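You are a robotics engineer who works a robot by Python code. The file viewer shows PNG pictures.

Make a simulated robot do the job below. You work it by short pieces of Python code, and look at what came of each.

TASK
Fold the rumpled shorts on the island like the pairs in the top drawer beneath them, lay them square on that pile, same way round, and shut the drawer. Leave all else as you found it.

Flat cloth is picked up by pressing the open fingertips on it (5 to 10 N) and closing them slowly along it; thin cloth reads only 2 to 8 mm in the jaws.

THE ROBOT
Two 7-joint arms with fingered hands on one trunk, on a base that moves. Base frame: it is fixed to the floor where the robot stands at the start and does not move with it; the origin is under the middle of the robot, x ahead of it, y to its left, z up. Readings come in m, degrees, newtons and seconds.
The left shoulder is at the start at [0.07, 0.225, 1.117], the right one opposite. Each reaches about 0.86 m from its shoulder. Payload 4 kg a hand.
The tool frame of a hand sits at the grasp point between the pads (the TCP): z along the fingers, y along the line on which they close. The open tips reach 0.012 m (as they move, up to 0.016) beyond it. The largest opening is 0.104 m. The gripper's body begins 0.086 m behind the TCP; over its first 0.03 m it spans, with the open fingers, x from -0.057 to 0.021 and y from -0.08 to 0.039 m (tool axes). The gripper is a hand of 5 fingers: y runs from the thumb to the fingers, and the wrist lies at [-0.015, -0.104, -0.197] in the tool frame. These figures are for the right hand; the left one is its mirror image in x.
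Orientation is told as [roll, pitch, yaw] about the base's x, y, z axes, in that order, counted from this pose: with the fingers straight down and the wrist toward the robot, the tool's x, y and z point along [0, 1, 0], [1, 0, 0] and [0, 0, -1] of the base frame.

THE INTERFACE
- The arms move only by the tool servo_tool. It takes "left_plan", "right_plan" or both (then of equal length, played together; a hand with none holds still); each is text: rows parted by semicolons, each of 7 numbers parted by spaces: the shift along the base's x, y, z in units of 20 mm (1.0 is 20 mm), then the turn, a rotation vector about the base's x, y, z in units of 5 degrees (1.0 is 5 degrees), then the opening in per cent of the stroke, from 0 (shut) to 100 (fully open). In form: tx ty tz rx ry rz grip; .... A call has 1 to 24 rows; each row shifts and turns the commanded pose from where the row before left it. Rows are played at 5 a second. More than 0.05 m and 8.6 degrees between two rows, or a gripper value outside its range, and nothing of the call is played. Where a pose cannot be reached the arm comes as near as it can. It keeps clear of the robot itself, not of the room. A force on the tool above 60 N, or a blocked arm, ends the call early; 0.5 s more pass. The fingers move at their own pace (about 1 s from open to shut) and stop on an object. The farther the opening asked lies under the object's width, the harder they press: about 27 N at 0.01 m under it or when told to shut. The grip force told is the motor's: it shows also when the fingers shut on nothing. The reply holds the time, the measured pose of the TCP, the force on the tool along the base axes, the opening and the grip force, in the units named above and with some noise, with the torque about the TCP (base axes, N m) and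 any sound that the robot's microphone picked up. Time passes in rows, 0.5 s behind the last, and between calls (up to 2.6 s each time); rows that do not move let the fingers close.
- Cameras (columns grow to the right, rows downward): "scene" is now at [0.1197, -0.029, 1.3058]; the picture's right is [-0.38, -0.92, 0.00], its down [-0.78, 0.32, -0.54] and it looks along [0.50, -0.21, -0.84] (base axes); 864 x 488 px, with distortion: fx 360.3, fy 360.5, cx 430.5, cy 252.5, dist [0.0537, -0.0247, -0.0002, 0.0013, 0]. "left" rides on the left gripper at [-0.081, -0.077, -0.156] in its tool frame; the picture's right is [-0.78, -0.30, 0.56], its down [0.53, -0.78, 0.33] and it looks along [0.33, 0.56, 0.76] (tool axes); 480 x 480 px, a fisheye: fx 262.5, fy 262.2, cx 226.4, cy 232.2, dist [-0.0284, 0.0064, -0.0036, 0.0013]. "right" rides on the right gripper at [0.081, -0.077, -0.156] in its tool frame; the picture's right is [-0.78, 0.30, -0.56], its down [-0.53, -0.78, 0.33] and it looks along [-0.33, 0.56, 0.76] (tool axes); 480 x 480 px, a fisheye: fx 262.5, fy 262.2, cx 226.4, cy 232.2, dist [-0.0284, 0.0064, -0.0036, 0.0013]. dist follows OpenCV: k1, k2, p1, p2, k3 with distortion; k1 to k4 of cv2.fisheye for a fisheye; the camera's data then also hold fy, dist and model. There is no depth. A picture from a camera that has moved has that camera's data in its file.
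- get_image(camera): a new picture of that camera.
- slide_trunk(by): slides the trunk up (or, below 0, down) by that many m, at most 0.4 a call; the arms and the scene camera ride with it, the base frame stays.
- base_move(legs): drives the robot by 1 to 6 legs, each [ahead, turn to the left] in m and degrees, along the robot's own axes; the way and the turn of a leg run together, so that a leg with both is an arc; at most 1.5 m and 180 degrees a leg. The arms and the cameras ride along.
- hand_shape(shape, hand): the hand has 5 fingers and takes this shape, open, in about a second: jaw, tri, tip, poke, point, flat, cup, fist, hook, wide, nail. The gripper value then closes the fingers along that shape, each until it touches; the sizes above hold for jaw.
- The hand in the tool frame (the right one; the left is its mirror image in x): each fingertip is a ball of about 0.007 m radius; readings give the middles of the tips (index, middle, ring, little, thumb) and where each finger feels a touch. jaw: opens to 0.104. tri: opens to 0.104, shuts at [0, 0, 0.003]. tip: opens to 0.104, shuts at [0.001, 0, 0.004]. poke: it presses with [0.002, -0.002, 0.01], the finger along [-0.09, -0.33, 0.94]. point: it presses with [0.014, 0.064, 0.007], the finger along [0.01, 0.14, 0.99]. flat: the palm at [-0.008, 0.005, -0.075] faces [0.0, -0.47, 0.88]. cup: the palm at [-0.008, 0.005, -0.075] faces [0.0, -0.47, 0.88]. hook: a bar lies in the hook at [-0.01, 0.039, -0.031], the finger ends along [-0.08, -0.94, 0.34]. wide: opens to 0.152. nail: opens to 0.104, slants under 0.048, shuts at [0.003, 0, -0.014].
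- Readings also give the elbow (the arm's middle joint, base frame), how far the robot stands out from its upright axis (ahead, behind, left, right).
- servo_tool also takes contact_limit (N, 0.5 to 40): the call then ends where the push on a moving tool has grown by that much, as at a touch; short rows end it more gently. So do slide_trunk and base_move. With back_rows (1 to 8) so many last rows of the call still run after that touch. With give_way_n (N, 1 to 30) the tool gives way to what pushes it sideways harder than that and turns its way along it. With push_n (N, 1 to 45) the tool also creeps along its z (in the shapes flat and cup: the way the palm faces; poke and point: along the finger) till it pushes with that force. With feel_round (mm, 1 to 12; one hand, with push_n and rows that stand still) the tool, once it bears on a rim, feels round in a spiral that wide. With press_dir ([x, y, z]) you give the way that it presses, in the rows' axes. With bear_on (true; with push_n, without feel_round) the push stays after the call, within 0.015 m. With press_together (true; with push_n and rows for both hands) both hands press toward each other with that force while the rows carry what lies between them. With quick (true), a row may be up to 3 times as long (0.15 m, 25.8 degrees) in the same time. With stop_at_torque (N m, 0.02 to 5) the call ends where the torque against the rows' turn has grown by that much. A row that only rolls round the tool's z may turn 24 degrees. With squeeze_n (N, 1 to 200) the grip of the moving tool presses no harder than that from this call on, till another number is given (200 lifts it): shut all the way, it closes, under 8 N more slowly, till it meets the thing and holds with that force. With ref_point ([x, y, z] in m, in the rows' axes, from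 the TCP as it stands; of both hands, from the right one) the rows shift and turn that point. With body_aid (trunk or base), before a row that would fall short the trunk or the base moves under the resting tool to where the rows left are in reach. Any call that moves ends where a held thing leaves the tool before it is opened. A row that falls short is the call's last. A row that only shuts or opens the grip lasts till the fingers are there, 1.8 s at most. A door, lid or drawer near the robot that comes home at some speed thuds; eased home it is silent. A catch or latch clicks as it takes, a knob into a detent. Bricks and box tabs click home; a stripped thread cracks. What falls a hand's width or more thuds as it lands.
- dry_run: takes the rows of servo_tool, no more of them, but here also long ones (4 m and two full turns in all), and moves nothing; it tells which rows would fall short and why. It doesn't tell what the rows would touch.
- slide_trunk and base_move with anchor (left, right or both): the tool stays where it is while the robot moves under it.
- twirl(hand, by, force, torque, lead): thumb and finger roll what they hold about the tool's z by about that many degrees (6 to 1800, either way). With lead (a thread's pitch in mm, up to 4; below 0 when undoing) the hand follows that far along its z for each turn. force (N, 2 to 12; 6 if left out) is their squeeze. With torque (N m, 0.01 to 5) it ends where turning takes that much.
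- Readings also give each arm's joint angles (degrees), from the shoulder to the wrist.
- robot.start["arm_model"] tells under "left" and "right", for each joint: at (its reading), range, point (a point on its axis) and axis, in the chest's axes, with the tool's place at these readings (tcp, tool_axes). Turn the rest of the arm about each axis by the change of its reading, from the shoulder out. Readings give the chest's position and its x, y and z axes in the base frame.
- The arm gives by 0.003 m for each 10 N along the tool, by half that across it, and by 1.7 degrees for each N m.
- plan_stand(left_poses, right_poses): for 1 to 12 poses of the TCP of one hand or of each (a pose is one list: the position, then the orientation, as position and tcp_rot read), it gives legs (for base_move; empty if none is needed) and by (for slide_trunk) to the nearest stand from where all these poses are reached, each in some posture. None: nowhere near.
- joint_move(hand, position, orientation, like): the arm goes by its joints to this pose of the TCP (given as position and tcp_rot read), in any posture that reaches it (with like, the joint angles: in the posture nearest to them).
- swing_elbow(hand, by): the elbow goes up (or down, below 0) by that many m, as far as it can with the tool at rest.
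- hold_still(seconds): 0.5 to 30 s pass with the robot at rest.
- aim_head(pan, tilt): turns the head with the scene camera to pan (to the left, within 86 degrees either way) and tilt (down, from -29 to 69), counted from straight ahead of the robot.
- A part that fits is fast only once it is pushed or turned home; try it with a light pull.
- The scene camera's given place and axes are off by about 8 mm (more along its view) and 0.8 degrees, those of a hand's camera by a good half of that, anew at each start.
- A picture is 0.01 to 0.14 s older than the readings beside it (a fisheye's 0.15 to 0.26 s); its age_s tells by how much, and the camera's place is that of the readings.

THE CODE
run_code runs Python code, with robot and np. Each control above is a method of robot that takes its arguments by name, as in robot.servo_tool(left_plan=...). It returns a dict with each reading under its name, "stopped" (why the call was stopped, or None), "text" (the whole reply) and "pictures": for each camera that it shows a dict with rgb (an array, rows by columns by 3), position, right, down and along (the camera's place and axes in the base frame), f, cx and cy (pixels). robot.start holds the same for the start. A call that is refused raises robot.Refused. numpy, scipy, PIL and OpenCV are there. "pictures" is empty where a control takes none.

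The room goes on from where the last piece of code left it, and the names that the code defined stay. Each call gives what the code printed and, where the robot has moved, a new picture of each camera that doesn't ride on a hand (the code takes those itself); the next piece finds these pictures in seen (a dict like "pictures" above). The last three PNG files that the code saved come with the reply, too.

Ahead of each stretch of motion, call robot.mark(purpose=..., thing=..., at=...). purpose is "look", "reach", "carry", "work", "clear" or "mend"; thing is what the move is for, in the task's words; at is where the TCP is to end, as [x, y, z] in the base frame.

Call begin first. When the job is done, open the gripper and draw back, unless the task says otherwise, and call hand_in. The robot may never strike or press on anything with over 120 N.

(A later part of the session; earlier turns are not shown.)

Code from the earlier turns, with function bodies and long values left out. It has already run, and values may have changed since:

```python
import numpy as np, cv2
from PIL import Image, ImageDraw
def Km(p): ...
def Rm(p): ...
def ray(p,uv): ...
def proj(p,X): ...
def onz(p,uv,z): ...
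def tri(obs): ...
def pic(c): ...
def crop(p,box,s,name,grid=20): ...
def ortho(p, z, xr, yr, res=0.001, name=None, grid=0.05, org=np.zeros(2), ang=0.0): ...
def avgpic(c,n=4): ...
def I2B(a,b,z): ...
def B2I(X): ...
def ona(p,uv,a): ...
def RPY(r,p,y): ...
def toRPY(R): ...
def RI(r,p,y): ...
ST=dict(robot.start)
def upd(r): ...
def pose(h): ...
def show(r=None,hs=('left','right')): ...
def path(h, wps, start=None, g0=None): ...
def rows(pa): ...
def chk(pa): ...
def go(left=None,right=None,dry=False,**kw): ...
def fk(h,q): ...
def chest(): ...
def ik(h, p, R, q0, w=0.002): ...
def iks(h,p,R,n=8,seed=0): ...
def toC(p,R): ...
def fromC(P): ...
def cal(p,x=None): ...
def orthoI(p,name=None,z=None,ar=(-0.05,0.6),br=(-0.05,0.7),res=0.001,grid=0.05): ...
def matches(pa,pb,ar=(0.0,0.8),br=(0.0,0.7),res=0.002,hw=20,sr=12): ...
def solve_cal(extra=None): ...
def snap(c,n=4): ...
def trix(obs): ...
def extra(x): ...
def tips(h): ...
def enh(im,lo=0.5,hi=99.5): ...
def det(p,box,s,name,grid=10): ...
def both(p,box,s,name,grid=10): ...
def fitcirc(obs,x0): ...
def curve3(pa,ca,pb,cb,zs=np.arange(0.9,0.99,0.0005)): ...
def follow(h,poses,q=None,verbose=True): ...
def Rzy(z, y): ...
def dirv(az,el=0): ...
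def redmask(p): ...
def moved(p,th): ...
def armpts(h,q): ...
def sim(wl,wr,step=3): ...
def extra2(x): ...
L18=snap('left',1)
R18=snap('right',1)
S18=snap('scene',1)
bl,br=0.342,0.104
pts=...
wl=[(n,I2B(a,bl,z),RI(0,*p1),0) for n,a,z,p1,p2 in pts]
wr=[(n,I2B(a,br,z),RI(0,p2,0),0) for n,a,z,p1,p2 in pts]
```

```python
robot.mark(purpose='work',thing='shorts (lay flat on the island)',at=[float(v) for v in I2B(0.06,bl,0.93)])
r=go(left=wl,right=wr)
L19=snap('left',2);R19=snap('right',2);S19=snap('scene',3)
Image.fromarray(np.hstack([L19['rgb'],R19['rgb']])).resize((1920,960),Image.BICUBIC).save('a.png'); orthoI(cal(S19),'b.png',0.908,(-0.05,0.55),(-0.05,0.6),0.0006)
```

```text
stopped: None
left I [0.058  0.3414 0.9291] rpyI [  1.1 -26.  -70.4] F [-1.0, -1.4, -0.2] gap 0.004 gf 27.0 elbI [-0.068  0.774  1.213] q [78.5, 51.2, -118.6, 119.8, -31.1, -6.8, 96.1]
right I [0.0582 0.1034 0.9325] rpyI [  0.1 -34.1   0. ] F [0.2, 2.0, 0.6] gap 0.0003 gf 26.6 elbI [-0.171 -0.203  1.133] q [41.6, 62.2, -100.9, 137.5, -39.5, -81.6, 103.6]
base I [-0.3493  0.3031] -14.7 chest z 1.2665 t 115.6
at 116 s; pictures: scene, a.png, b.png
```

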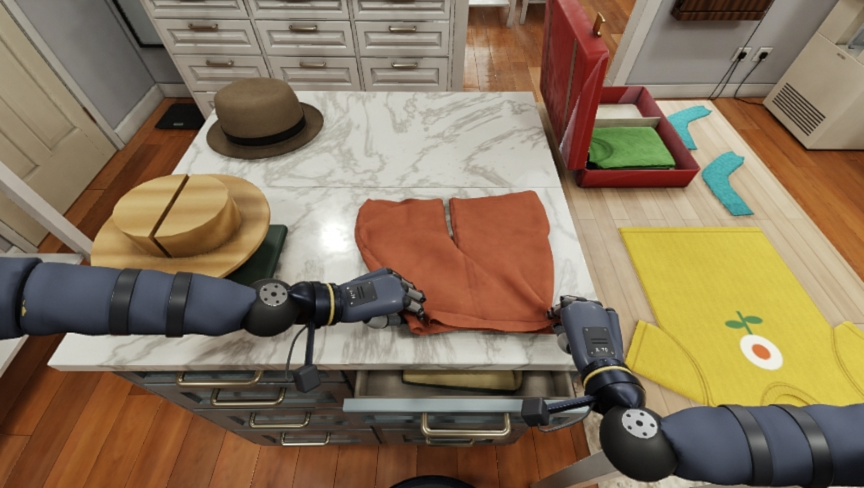

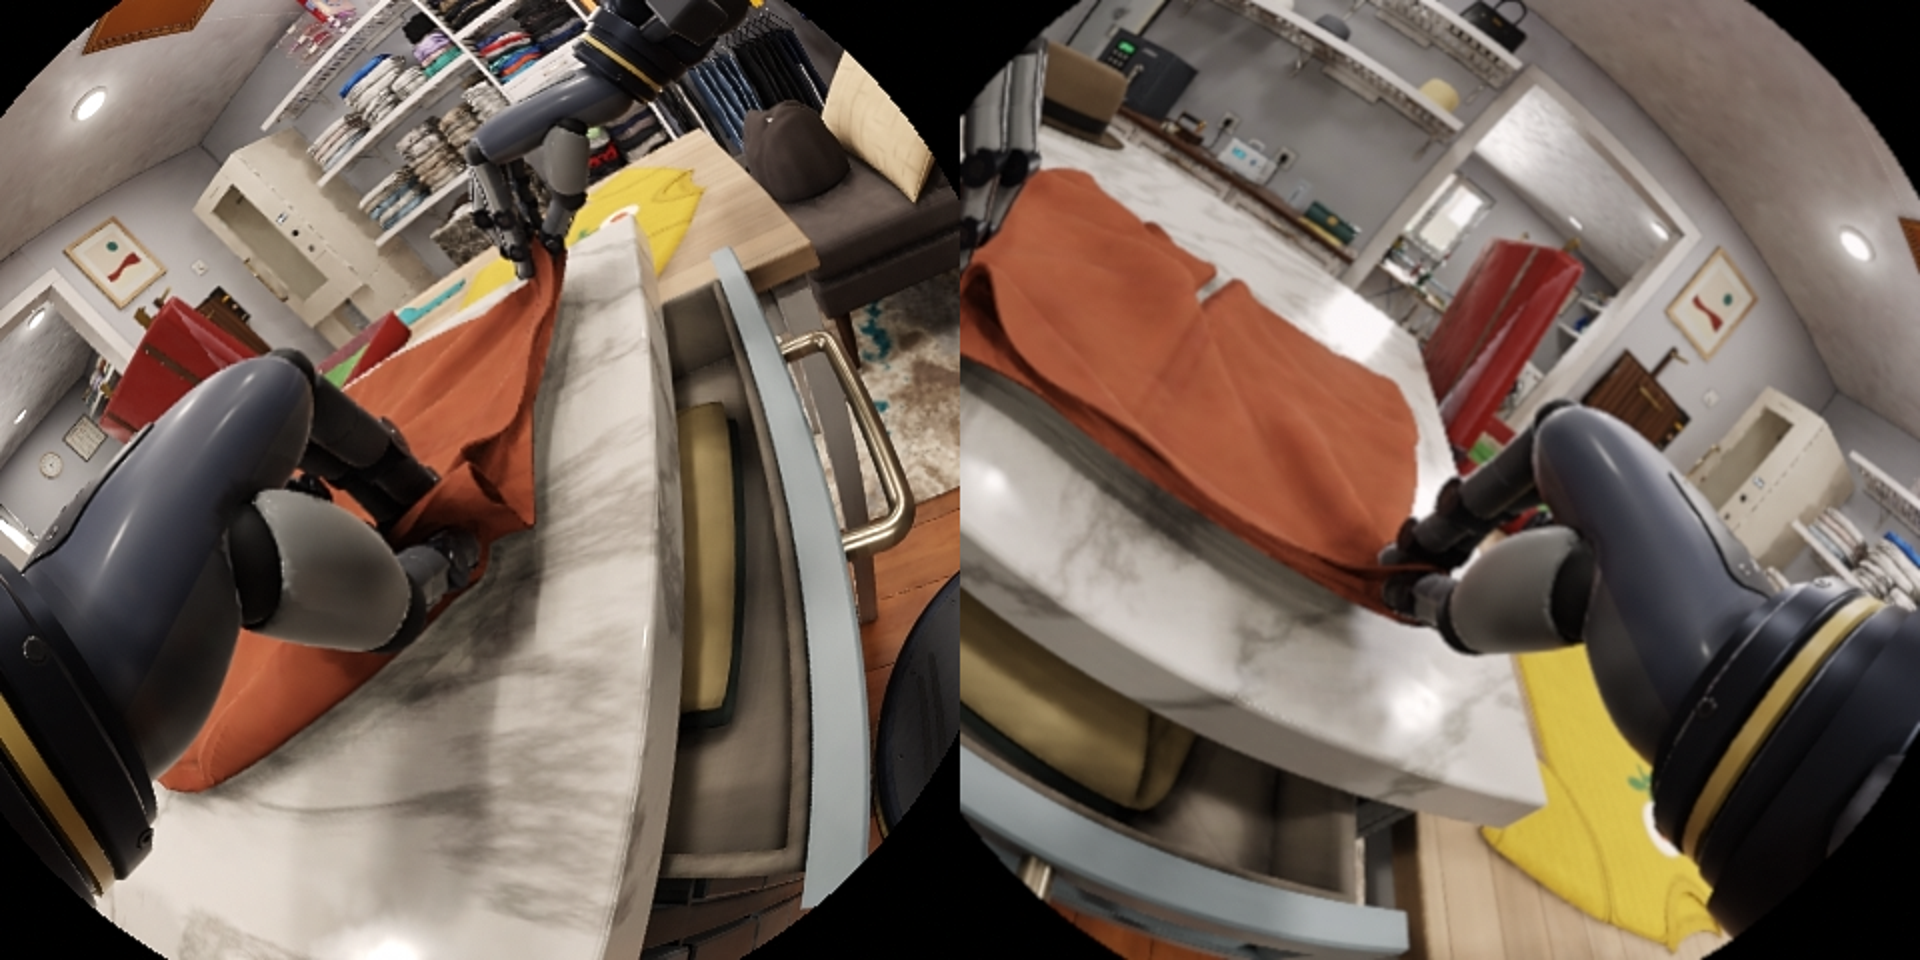

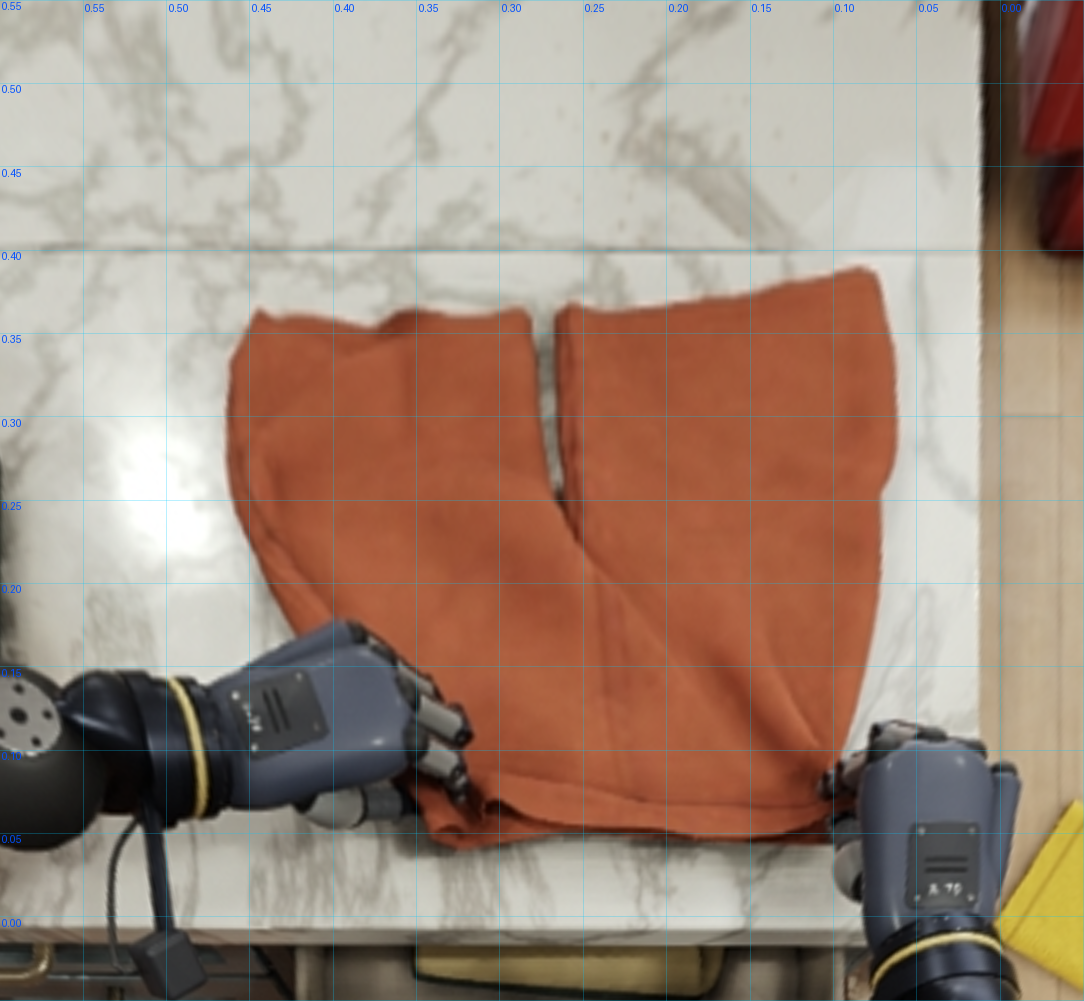

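```python
wl=[(5,I2B(0.052,0.382,0.922),RI(0,-24,-72),0)]
wr=[(5,I2B(0.06,0.143,0.924),RI(0,-32,0),0)]
r=go(left=wl,right=wr,dry=True); sim(wl,wr,5)
assert 'fall short' not in r['text']
r=go(left=wl,right=wr)
robot.mark(purpose='clear',thing='shorts (right waist corner)',at=[float(v) for v in I2B(0.05,0.14,1.02)])
wr=[(2,None,None,26),(4,I2B(0.012,0.143,0.932),RI(0,-16,0),30),(5,I2B(0.04,0.14,1.01),RI(0,-10,15),40)]
r=go(right=wr,dry=True)
if 'fall short' not in r['text']:
    r=go(right=wr)
L20=snap('left',2);R20=snap('right',2);S20=snap('scene',3)
Image.fromarray(np.hstack([L20['rgb'],R20['rgb']])).resize((1920,960),Image.BICUBIC).save('a.png'); orthoI(cal(S20),'b.png',0.908,(-0.05,0.45),(-0.0,0.55),0.0005); orthoI(cal(R20),'c.png',0.908,(-0.05,0.45),(-0.0,0.55),0.0005)
```

```text
{'left': (5, np.float64(0.0083), np.float64(0.6)), 'right': (5, np.float64(0.0081), np.float64(0.4))}
every row is in reach
left fingertips at the last pose, as now bent (base frame): [[0.46, -0.059, 0.924], [0.472, -0.051, 0.923], [0.488, -0.048, 0.923], [0.504, -0.043, 0.936], [0.458, -0.046, 0.924]]
right fingertips at the last pose, as now bent (base frame): [[0.414, -0.273, 0.919], [0.408, -0.288, 0.92], [0.399, -0.304, 0.921], [0.391, -0.319, 0.933], [0.403, -0.278, 0.916]]
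0  l err 0.000 m 24 r err 0.000 m 6 arms 0.175 hat 0.094 tcp dist 0.238
5  l err 0.000 m 25 r err 0.000 m 8 arms 0.168 hat 0.074 tcp dist 0.239
stopped: None
left I [0.052  0.3822 0.9231] rpyI [ -0.6 -24.1 -71.8] F [-1.1, -2.3, 0.0] gap 0.004 gf 26.3 elbI [-0.099  0.797  1.219] q [77.2, 57.7, -117.1, 118.4, -32.1, 2.8, 94.4]
right I [0.0603 0.1432 0.9226] rpyI [ -0.2 -32.1   0. ] F [-0.3, 1.1, 0.4] gap 0.0003 gf 27.3 elbI [-0.142 -0.172  1.106] q [41.7, 53.0, -100.2, 135.3, -35.3, -87.2, 99.7]
base I [-0.3493  0.3031] -14.7 chest z 1.2674 t 117.1
{'right': (11, np.float64(0.0256), np.float64(4.0))}
right hand would fall short: row 6, 7, 8, 9, 10, 11 (row 6: joint 4 at its end (1 is at the shoulder); short by 0.009 m and 4.0 degrees; the last pose is in reach with the trunk moved by 0.1 m; with body_aid the robot looks for a place from which the rows are in reach)
right fingertips at the last pose, as now bent (base frame): [[0.391, -0.269, 1.004], [0.389, -0.285, 1.005], [0.386, -0.303, 1.009], [0.386, -0.319, 1.021], [0.38, -0.276, 1.005]]
at 117 s; pictures: scene, a.png, b.png, c.png
```

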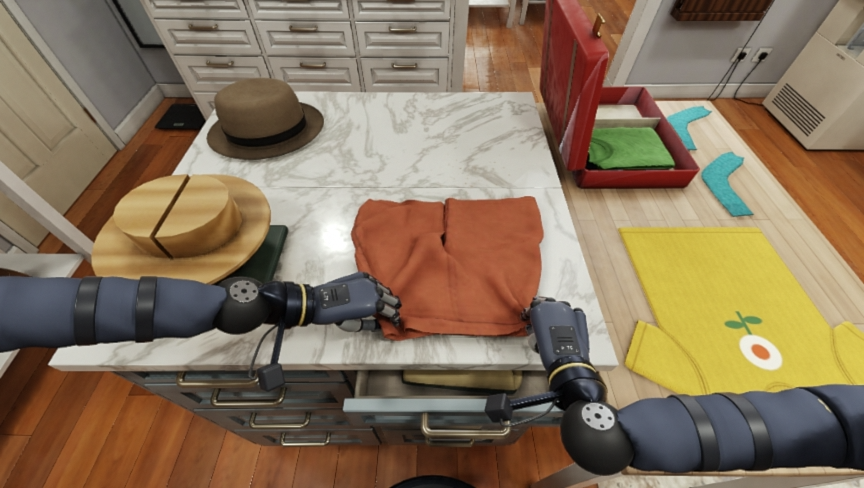

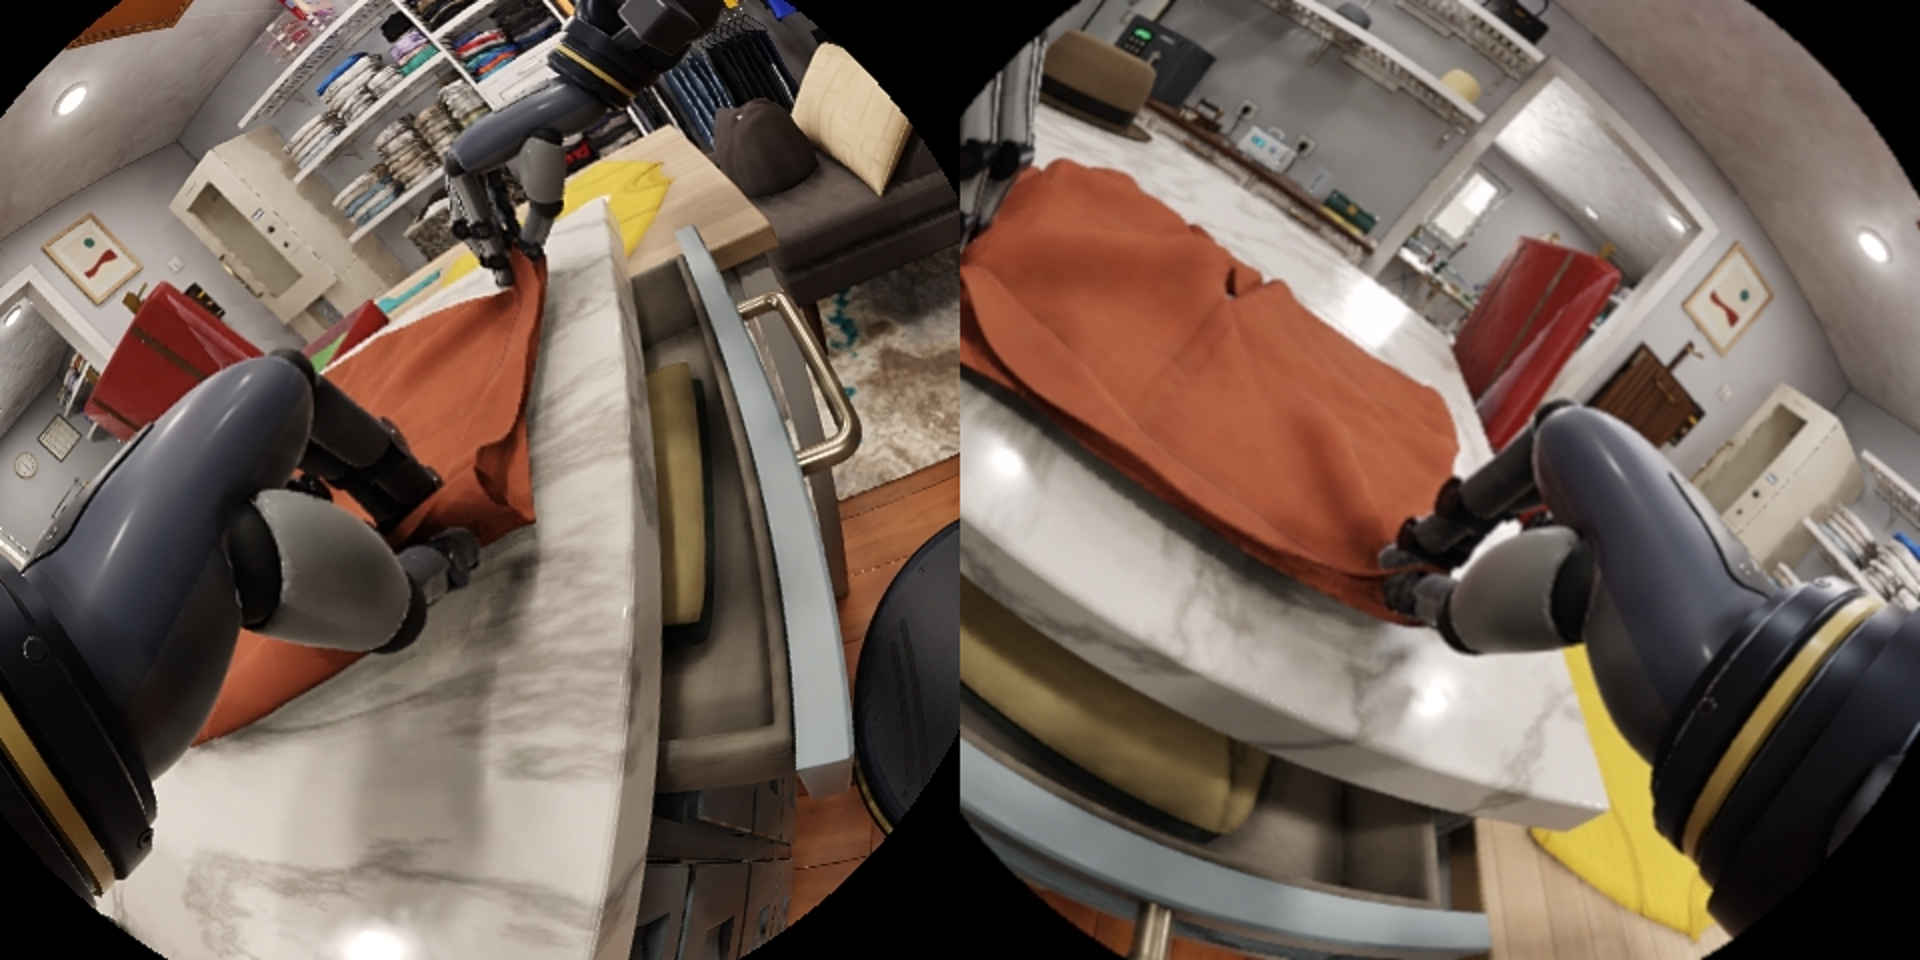

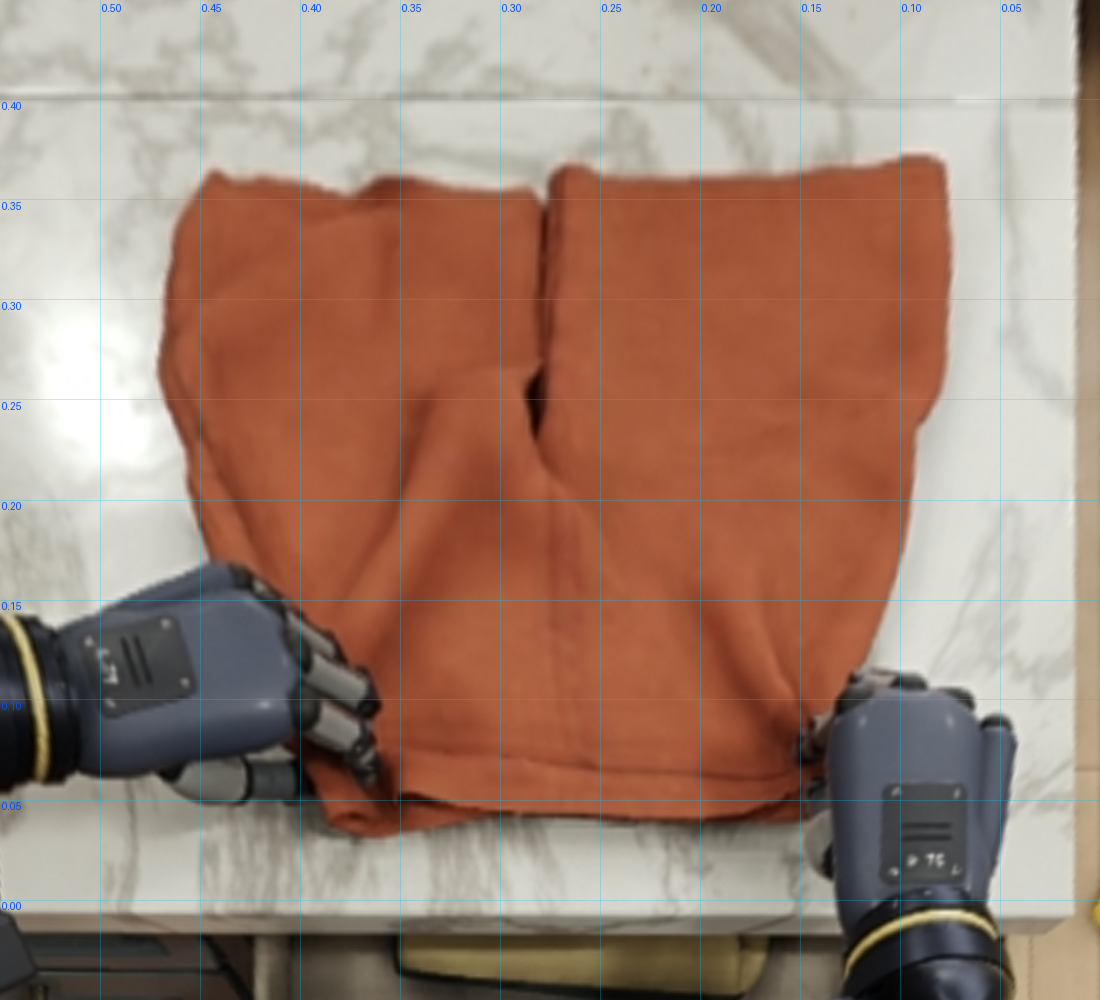

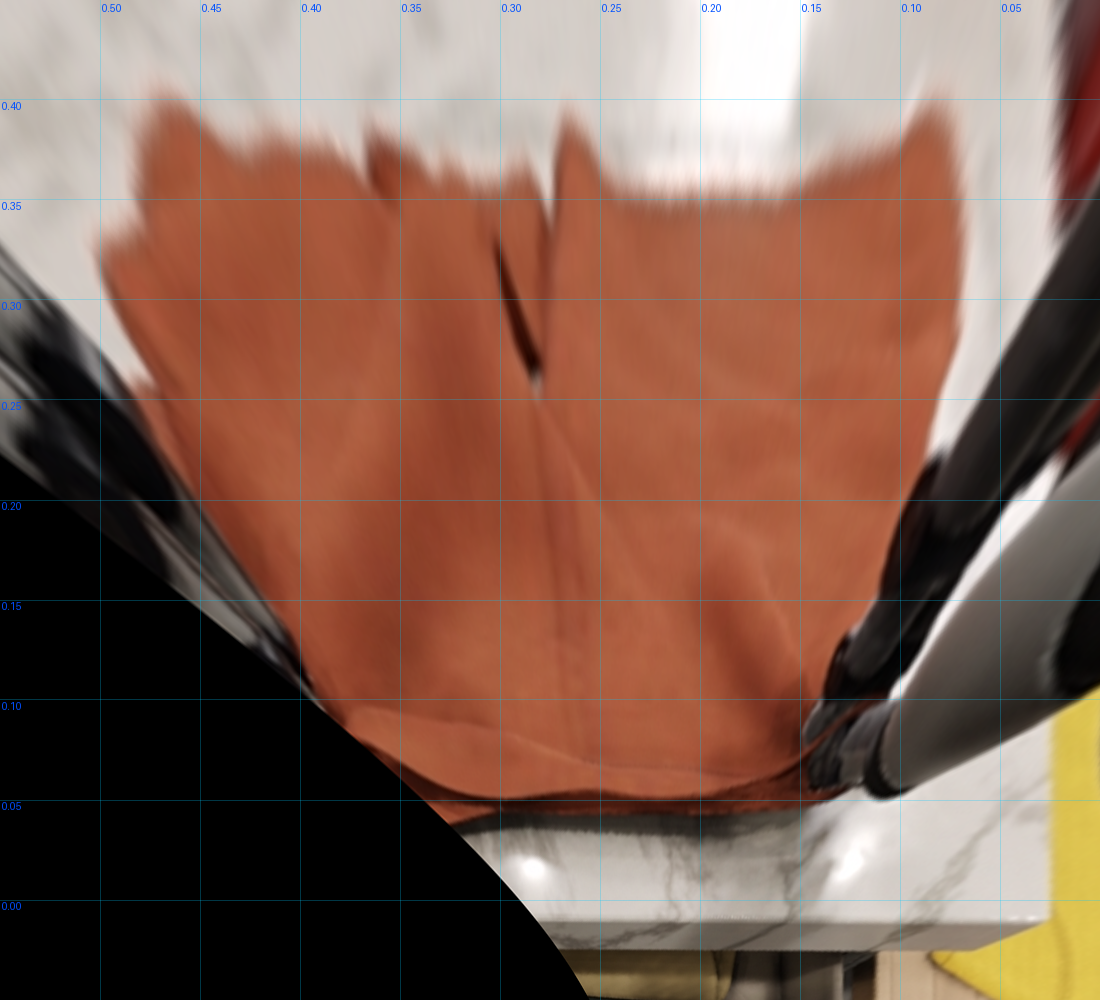

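```python
wr=[(2,None,None,26),(4,I2B(0.014,0.146,0.926),RI(0,-41,0),30),(3,I2B(0.03,0.16,0.965),RI(0,-42,5),30),(5,I2B(0.13,0.21,0.995),RI(0,-22,25),40)]
r=go(right=wr,dry=True)
if 'fall short' not in r['text']:
    r=go(right=wr)
    L20=snap('left',2);R20=snap('right',2);S20=snap('scene',3)
    Image.fromarray(np.hstack([L20['rgb'],R20['rgb']])).resize((1920,960),Image.BICUBIC).save('a.png'); orthoI(cal(S20),'b.png',0.908,(-0.05,0.45),(-0.0,0.55),0.0005); orthoI(cal(R20),'c.png',0.908,(-0.05,0.45),(-0.0,0.55),0.0005)
```

```text
{'right': (14, np.float64(0.0307), np.float64(5.6))}
every row is in reach
right fingertips at the last pose, as now bent (base frame): [[0.495, -0.224, 0.991], [0.497, -0.24, 0.991], [0.496, -0.258, 0.994], [0.496, -0.275, 1.006], [0.487, -0.233, 0.989]]
stopped: None
left I [0.0516 0.3822 0.9235] rpyI [ -0.4 -24.1 -71.7] F [-0.7, 0.3, -0.4] gap 0.004 gf 27.0 elbI [-0.099  0.797  1.219] q [77.3, 57.7, -117.2, 118.4, -32.1, 2.8, 94.4]
right I [0.1311 0.2101 0.9935] rpyI [ -0.1 -21.7  25.4] F [-0.5, -0.6, 0.2] gap 0.0406 gf 0.1 elbI [-0.081 -0.174  1.19 ] q [69.2, 53.3, -96.1, 131.8, 7.5, -56.7, 78.5]
base I [-0.3493  0.3031] -14.7 chest z 1.2685 t 121.3
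at 122 s; pictures: scene, a.png, b.png, c.png
```

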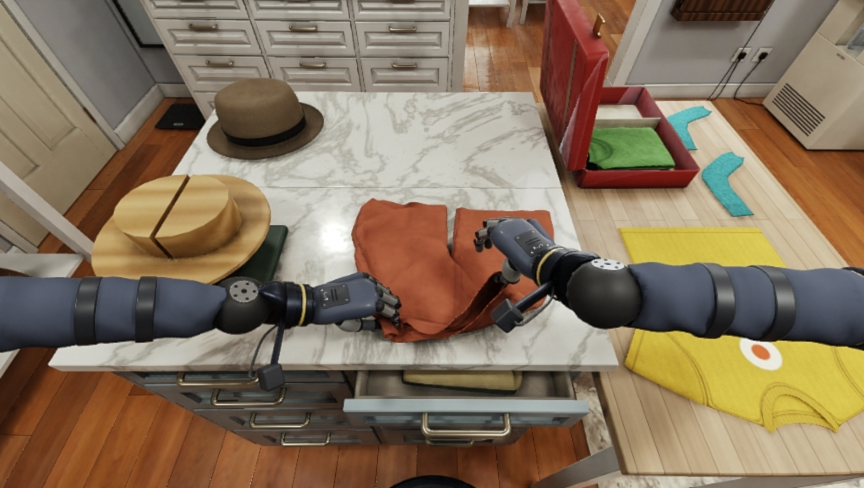

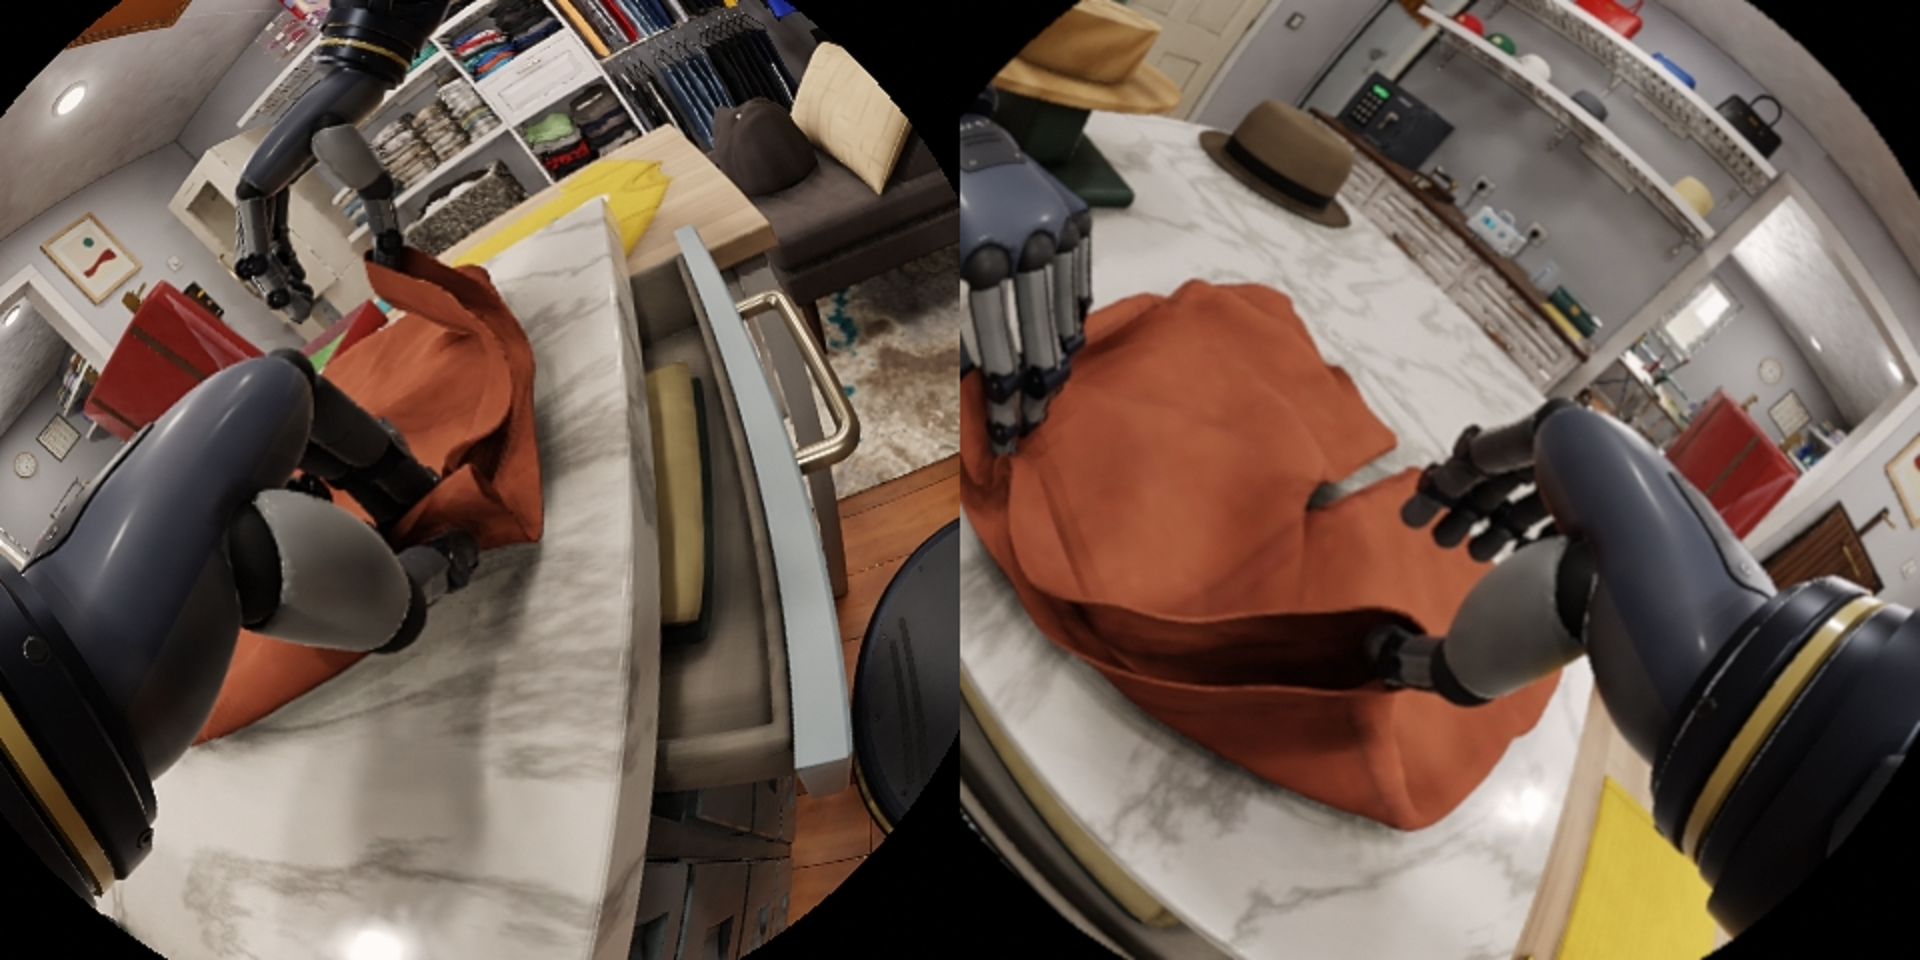

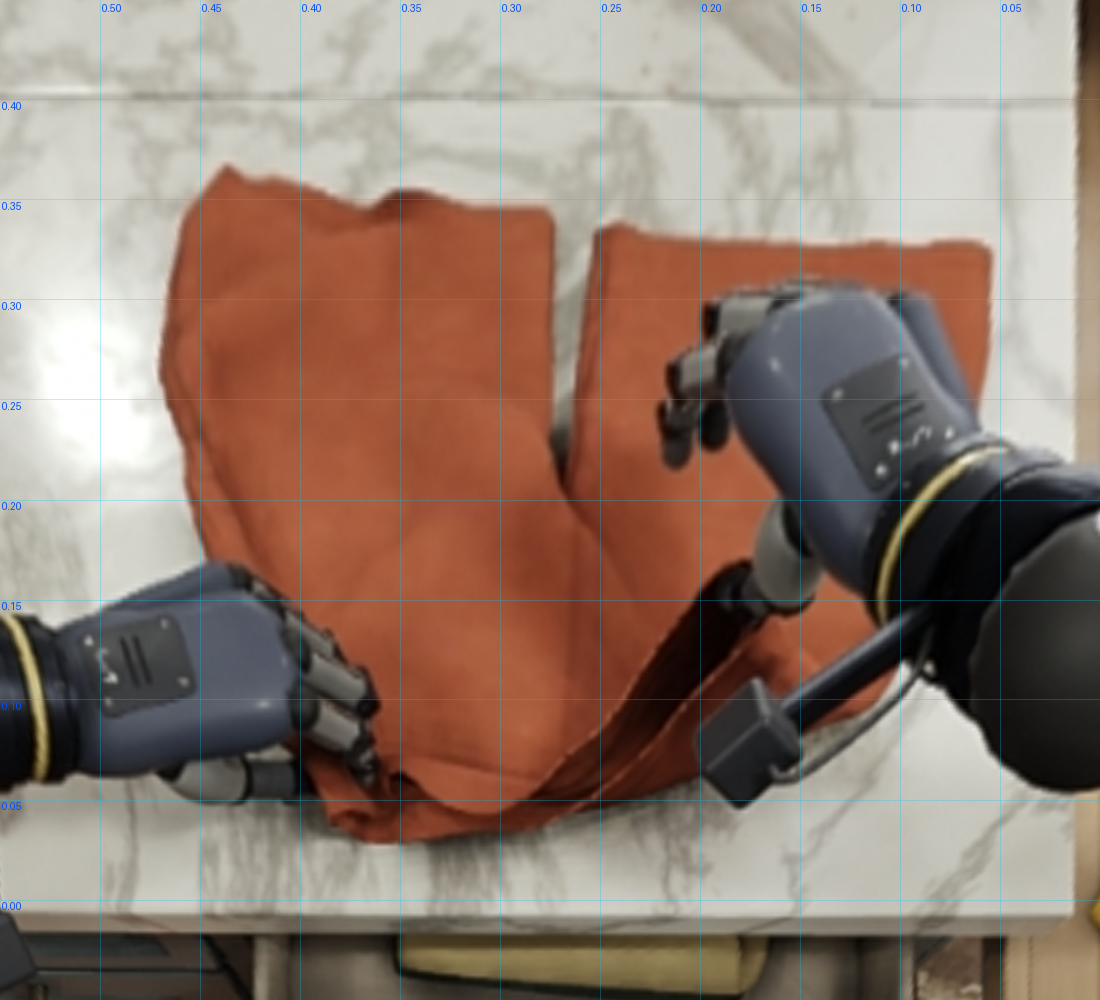

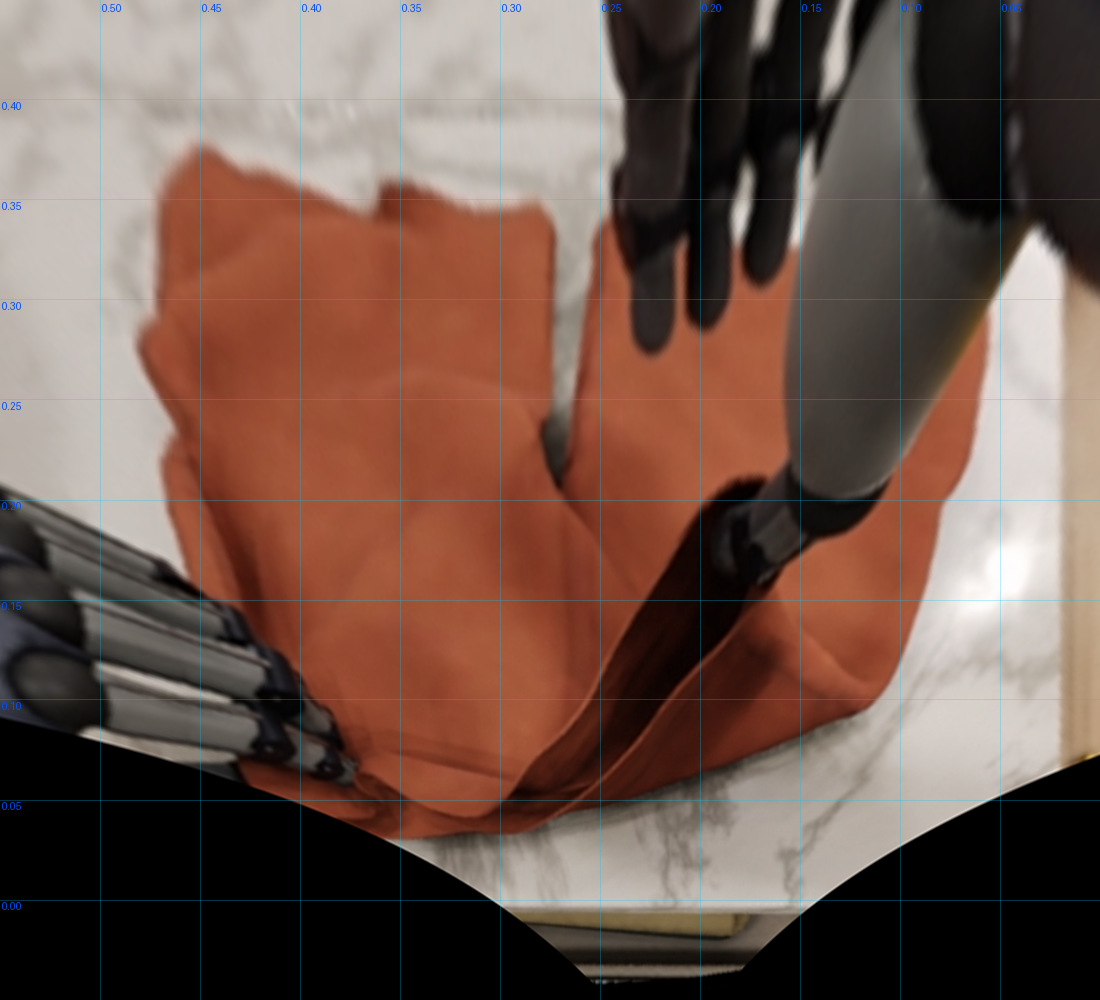

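```python
robot.mark(purpose='mend',thing='shorts (waist corner caught on the thumb)',at=[float(v) for v in I2B(0.045,0.175,0.936)])
wr=[(4,I2B(0.07,0.158,0.968),RI(0,-33,8),45),(3,I2B(0.046,0.140,0.936),RI(0,-39,0),50),(1,None,None,50),(4,I2B(0.046,0.178,0.936),RI(0,-39,0),52)]
r=go(right=wr,dry=True)
if 'fall short' not in r['text']:
    r=go(right=wr)
    L21=snap('left',2);R21=snap('right',2);S21=snap('scene',3)
    crop(L21,(200,60,340,240),6,'a.png'); orthoI(cal(S21),'b.png',0.908,(-0.05,0.45),(-0.0,0.55),0.0006); crop(R21,(60,200,300,400),5,'c.png')
```

```text
{'right': (12, np.float64(0.0251), np.float64(5.2))}
every row is in reach
right fingertips at the last pose, as now bent (base frame): [[0.425, -0.242, 0.951], [0.42, -0.258, 0.95], [0.414, -0.274, 0.954], [0.405, -0.286, 0.964], [0.381, -0.235, 0.916]]
stopped: None
left I [0.0514 0.3824 0.9234] rpyI [ -0.4 -24.1 -71.7] F [0.1, -0.5, 0.1] gap 0.004 gf 26.8 elbI [-0.099  0.797  1.219] q [77.8, 57.7, -117.5, 118.6, -32.0, 2.7, 94.5]
right I [0.045  0.178  0.9359] rpyI [  0.1 -38.8  -0.2] F [0.1, -0.5, 0.1] gap 0.054 gf 0.0 elbI [-0.131 -0.144  1.072] q [38.6, 45.4, -103.0, 134.8, -45.9, -95.9, 97.4]
base I [-0.3493  0.3031] -14.7 chest z 1.2667 t 124.3
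at 124 s; pictures: scene, a.png, b.png, c.png
```

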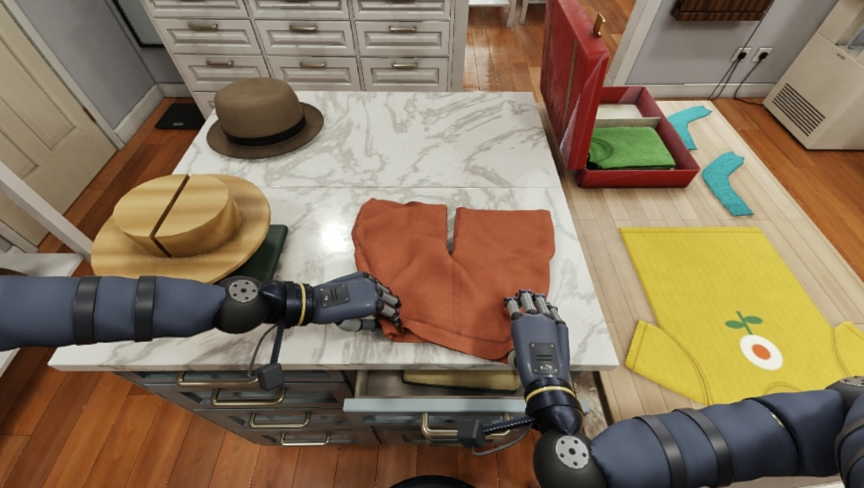

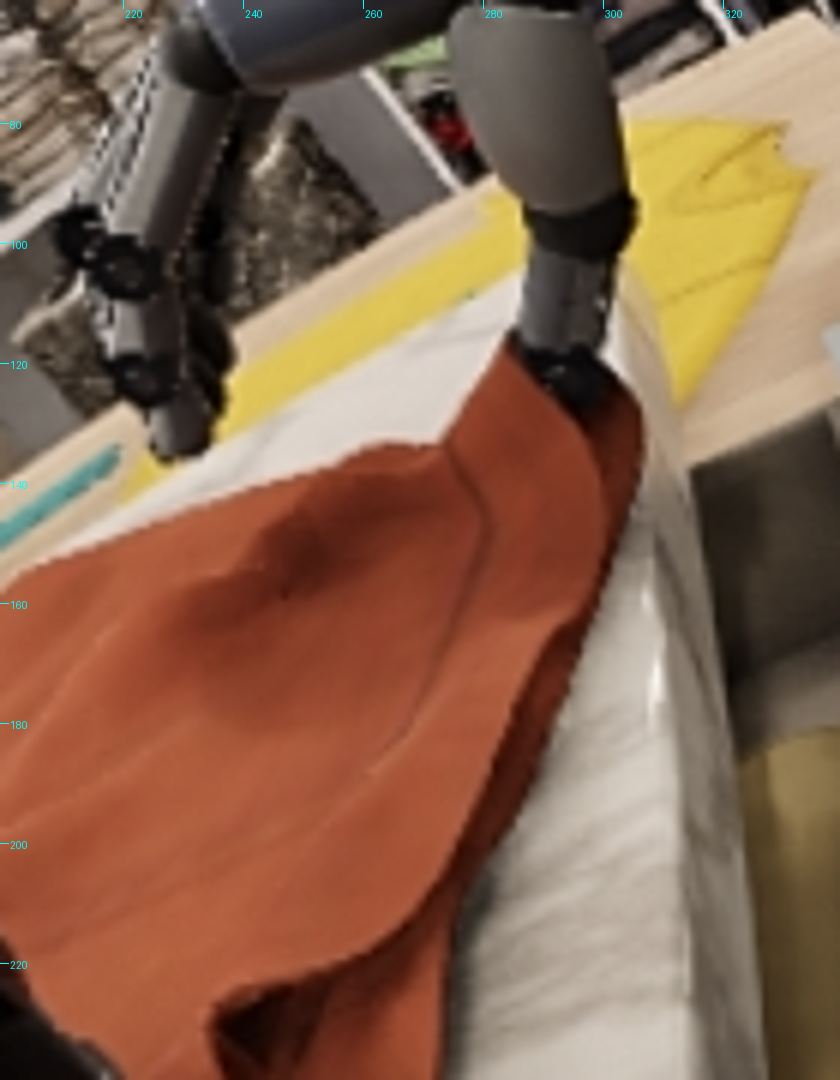

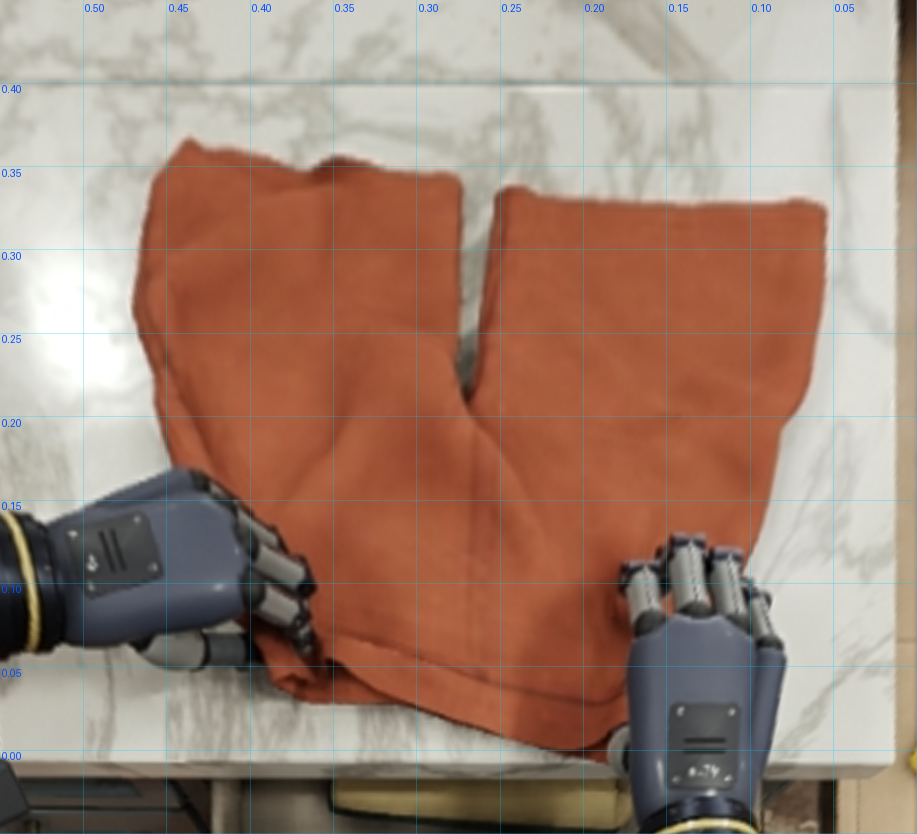

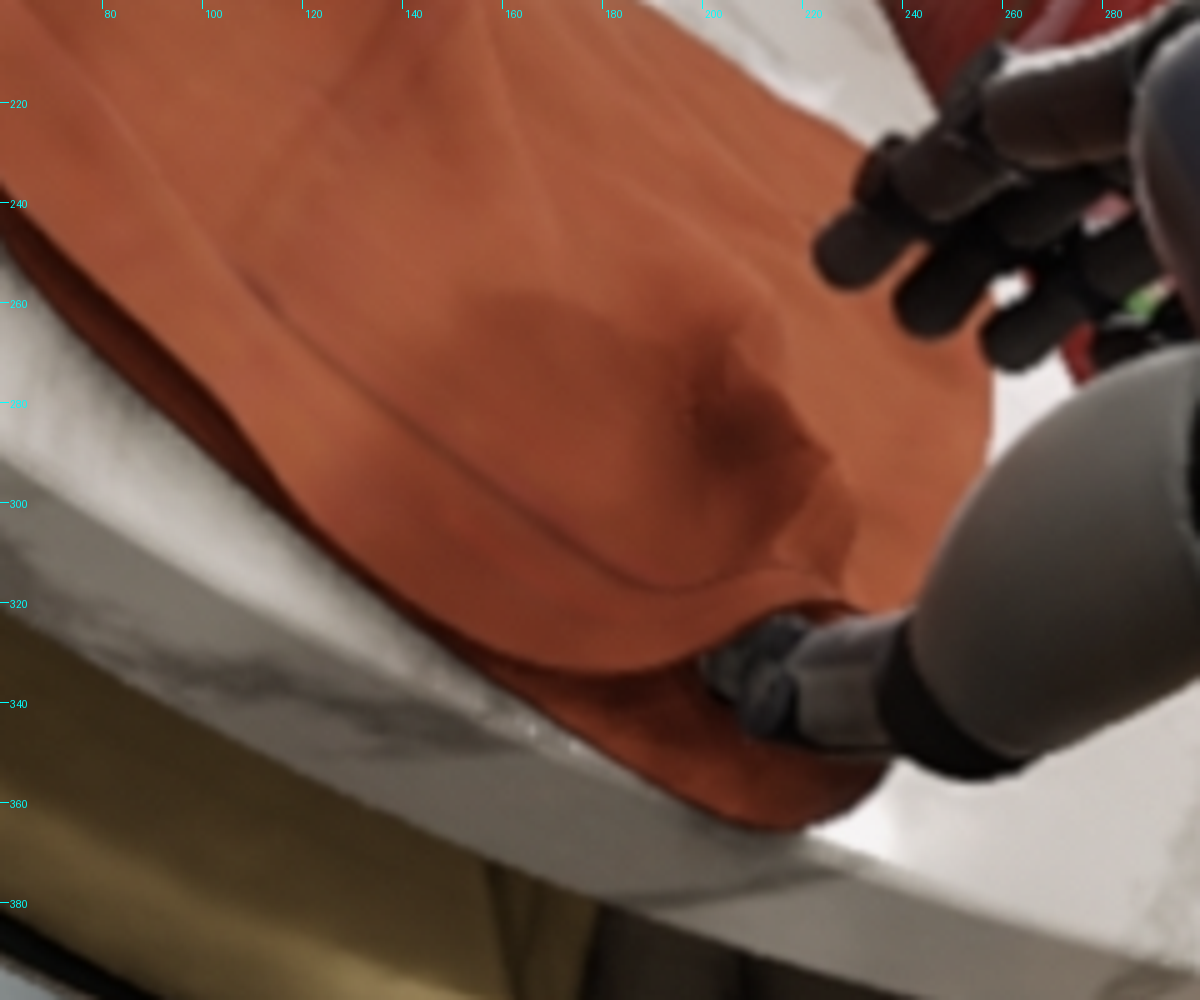

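```python
th=np.array(ST['right_fingertips'][4])
def tcp_for(tipI,R,t=None): return I2B(*tipI)-R@(th if t is None else np.array(t))
Ra=RI(0,-42,38);Rb=RI(0,-45,72)
robot.mark(purpose='mend',thing='shorts (free the thumb from the waist)',at=[float(v) for v in tcp_for((0.02,0.085,0.92),Rb)])
wr=[(5,tcp_for((0.023,0.162,0.918),Ra),Ra,52),(5,tcp_for((0.026,0.148,0.919),Rb),Rb,52)]
wr2=[(8,tcp_for((0.02,0.085,0.92),Rb),Rb,52)]
r=go(right=wr+wr2,dry=True)
if 'fall short' not in r['text']:
    r=go(right=wr)
    r=go(right=wr2,contact_limit=5); print(B2I(tips('right'))[4])
    L22=snap('left',2);R22=snap('right',2);S22=snap('scene',3)
    crop(L22,(200,40,360,240),5,'a.png'); orthoI(cal(S22),'b.png',0.908,(-0.05,0.45),(-0.0,0.55),0.0006); crop(R22,(60,200,300,400),5,'c.png')
```

```text
{'right': (18, np.float64(0.0115), np.float64(7.7))}
every row is in reach
right fingertips at the last pose, as now bent (base frame): [[0.374, -0.28, 0.969], [0.388, -0.289, 0.969], [0.401, -0.3, 0.972], [0.409, -0.314, 0.982], [0.353, -0.325, 0.92]]
stopped: None
left I [0.0523 0.3822 0.9233] rpyI [ -0.4 -24.1 -71.7] F [-0.1, 0.0, 0.3] gap 0.004 gf 27.1 elbI [-0.099  0.797  1.219] q [77.4, 57.7, -117.2, 118.5, -32.1, 2.7, 94.4]
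right I [0.0319 0.1683 0.9471] rpyI [ -0.1 -45.2  72.1] F [0.1, 0.0, 0.9] gap 0.0534 gf 0.1 elbI [-0.294 -0.178  1.06 ] q [-8.8, 52.1, -17.9, 113.6, -50.2, 42.1, 89.0]
base I [-0.3493  0.3031] -14.7 chest z 1.2671 t 128.3
stopped: stopped in row 5 (right hand): the force on the tool changed by as much as was asked; the commanded pose now lies on the row's line, as far along as the tool got
left I [0.0513 0.3788 0.9229] rpyI [ -0.8 -24.4 -72. ] F [-2.1, -3.7, -0.1] gap 0.0037 gf 27.2 elbI [-0.099  0.798  1.215] q [76.9, 57.4, -116.7, 118.4, -32.0, 2.9, 94.4]
right I [0.0298 0.1434 0.9458] rpyI [  0.2 -45.8  72. ] F [1.9, 5.1, -0.1] gap 0.0544 gf 0.0 elbI [-0.303 -0.184  1.069] q [-11.9, 53.3, -13.8, 111.6, -45.9, 45.8, 85.6]
base I [-0.3493  0.3031] -14.7 chest z 1.2671 t 130.5
[0.023  0.1222 0.9185]
at 130 s; pictures: scene, a.png, b.png, c.png
```

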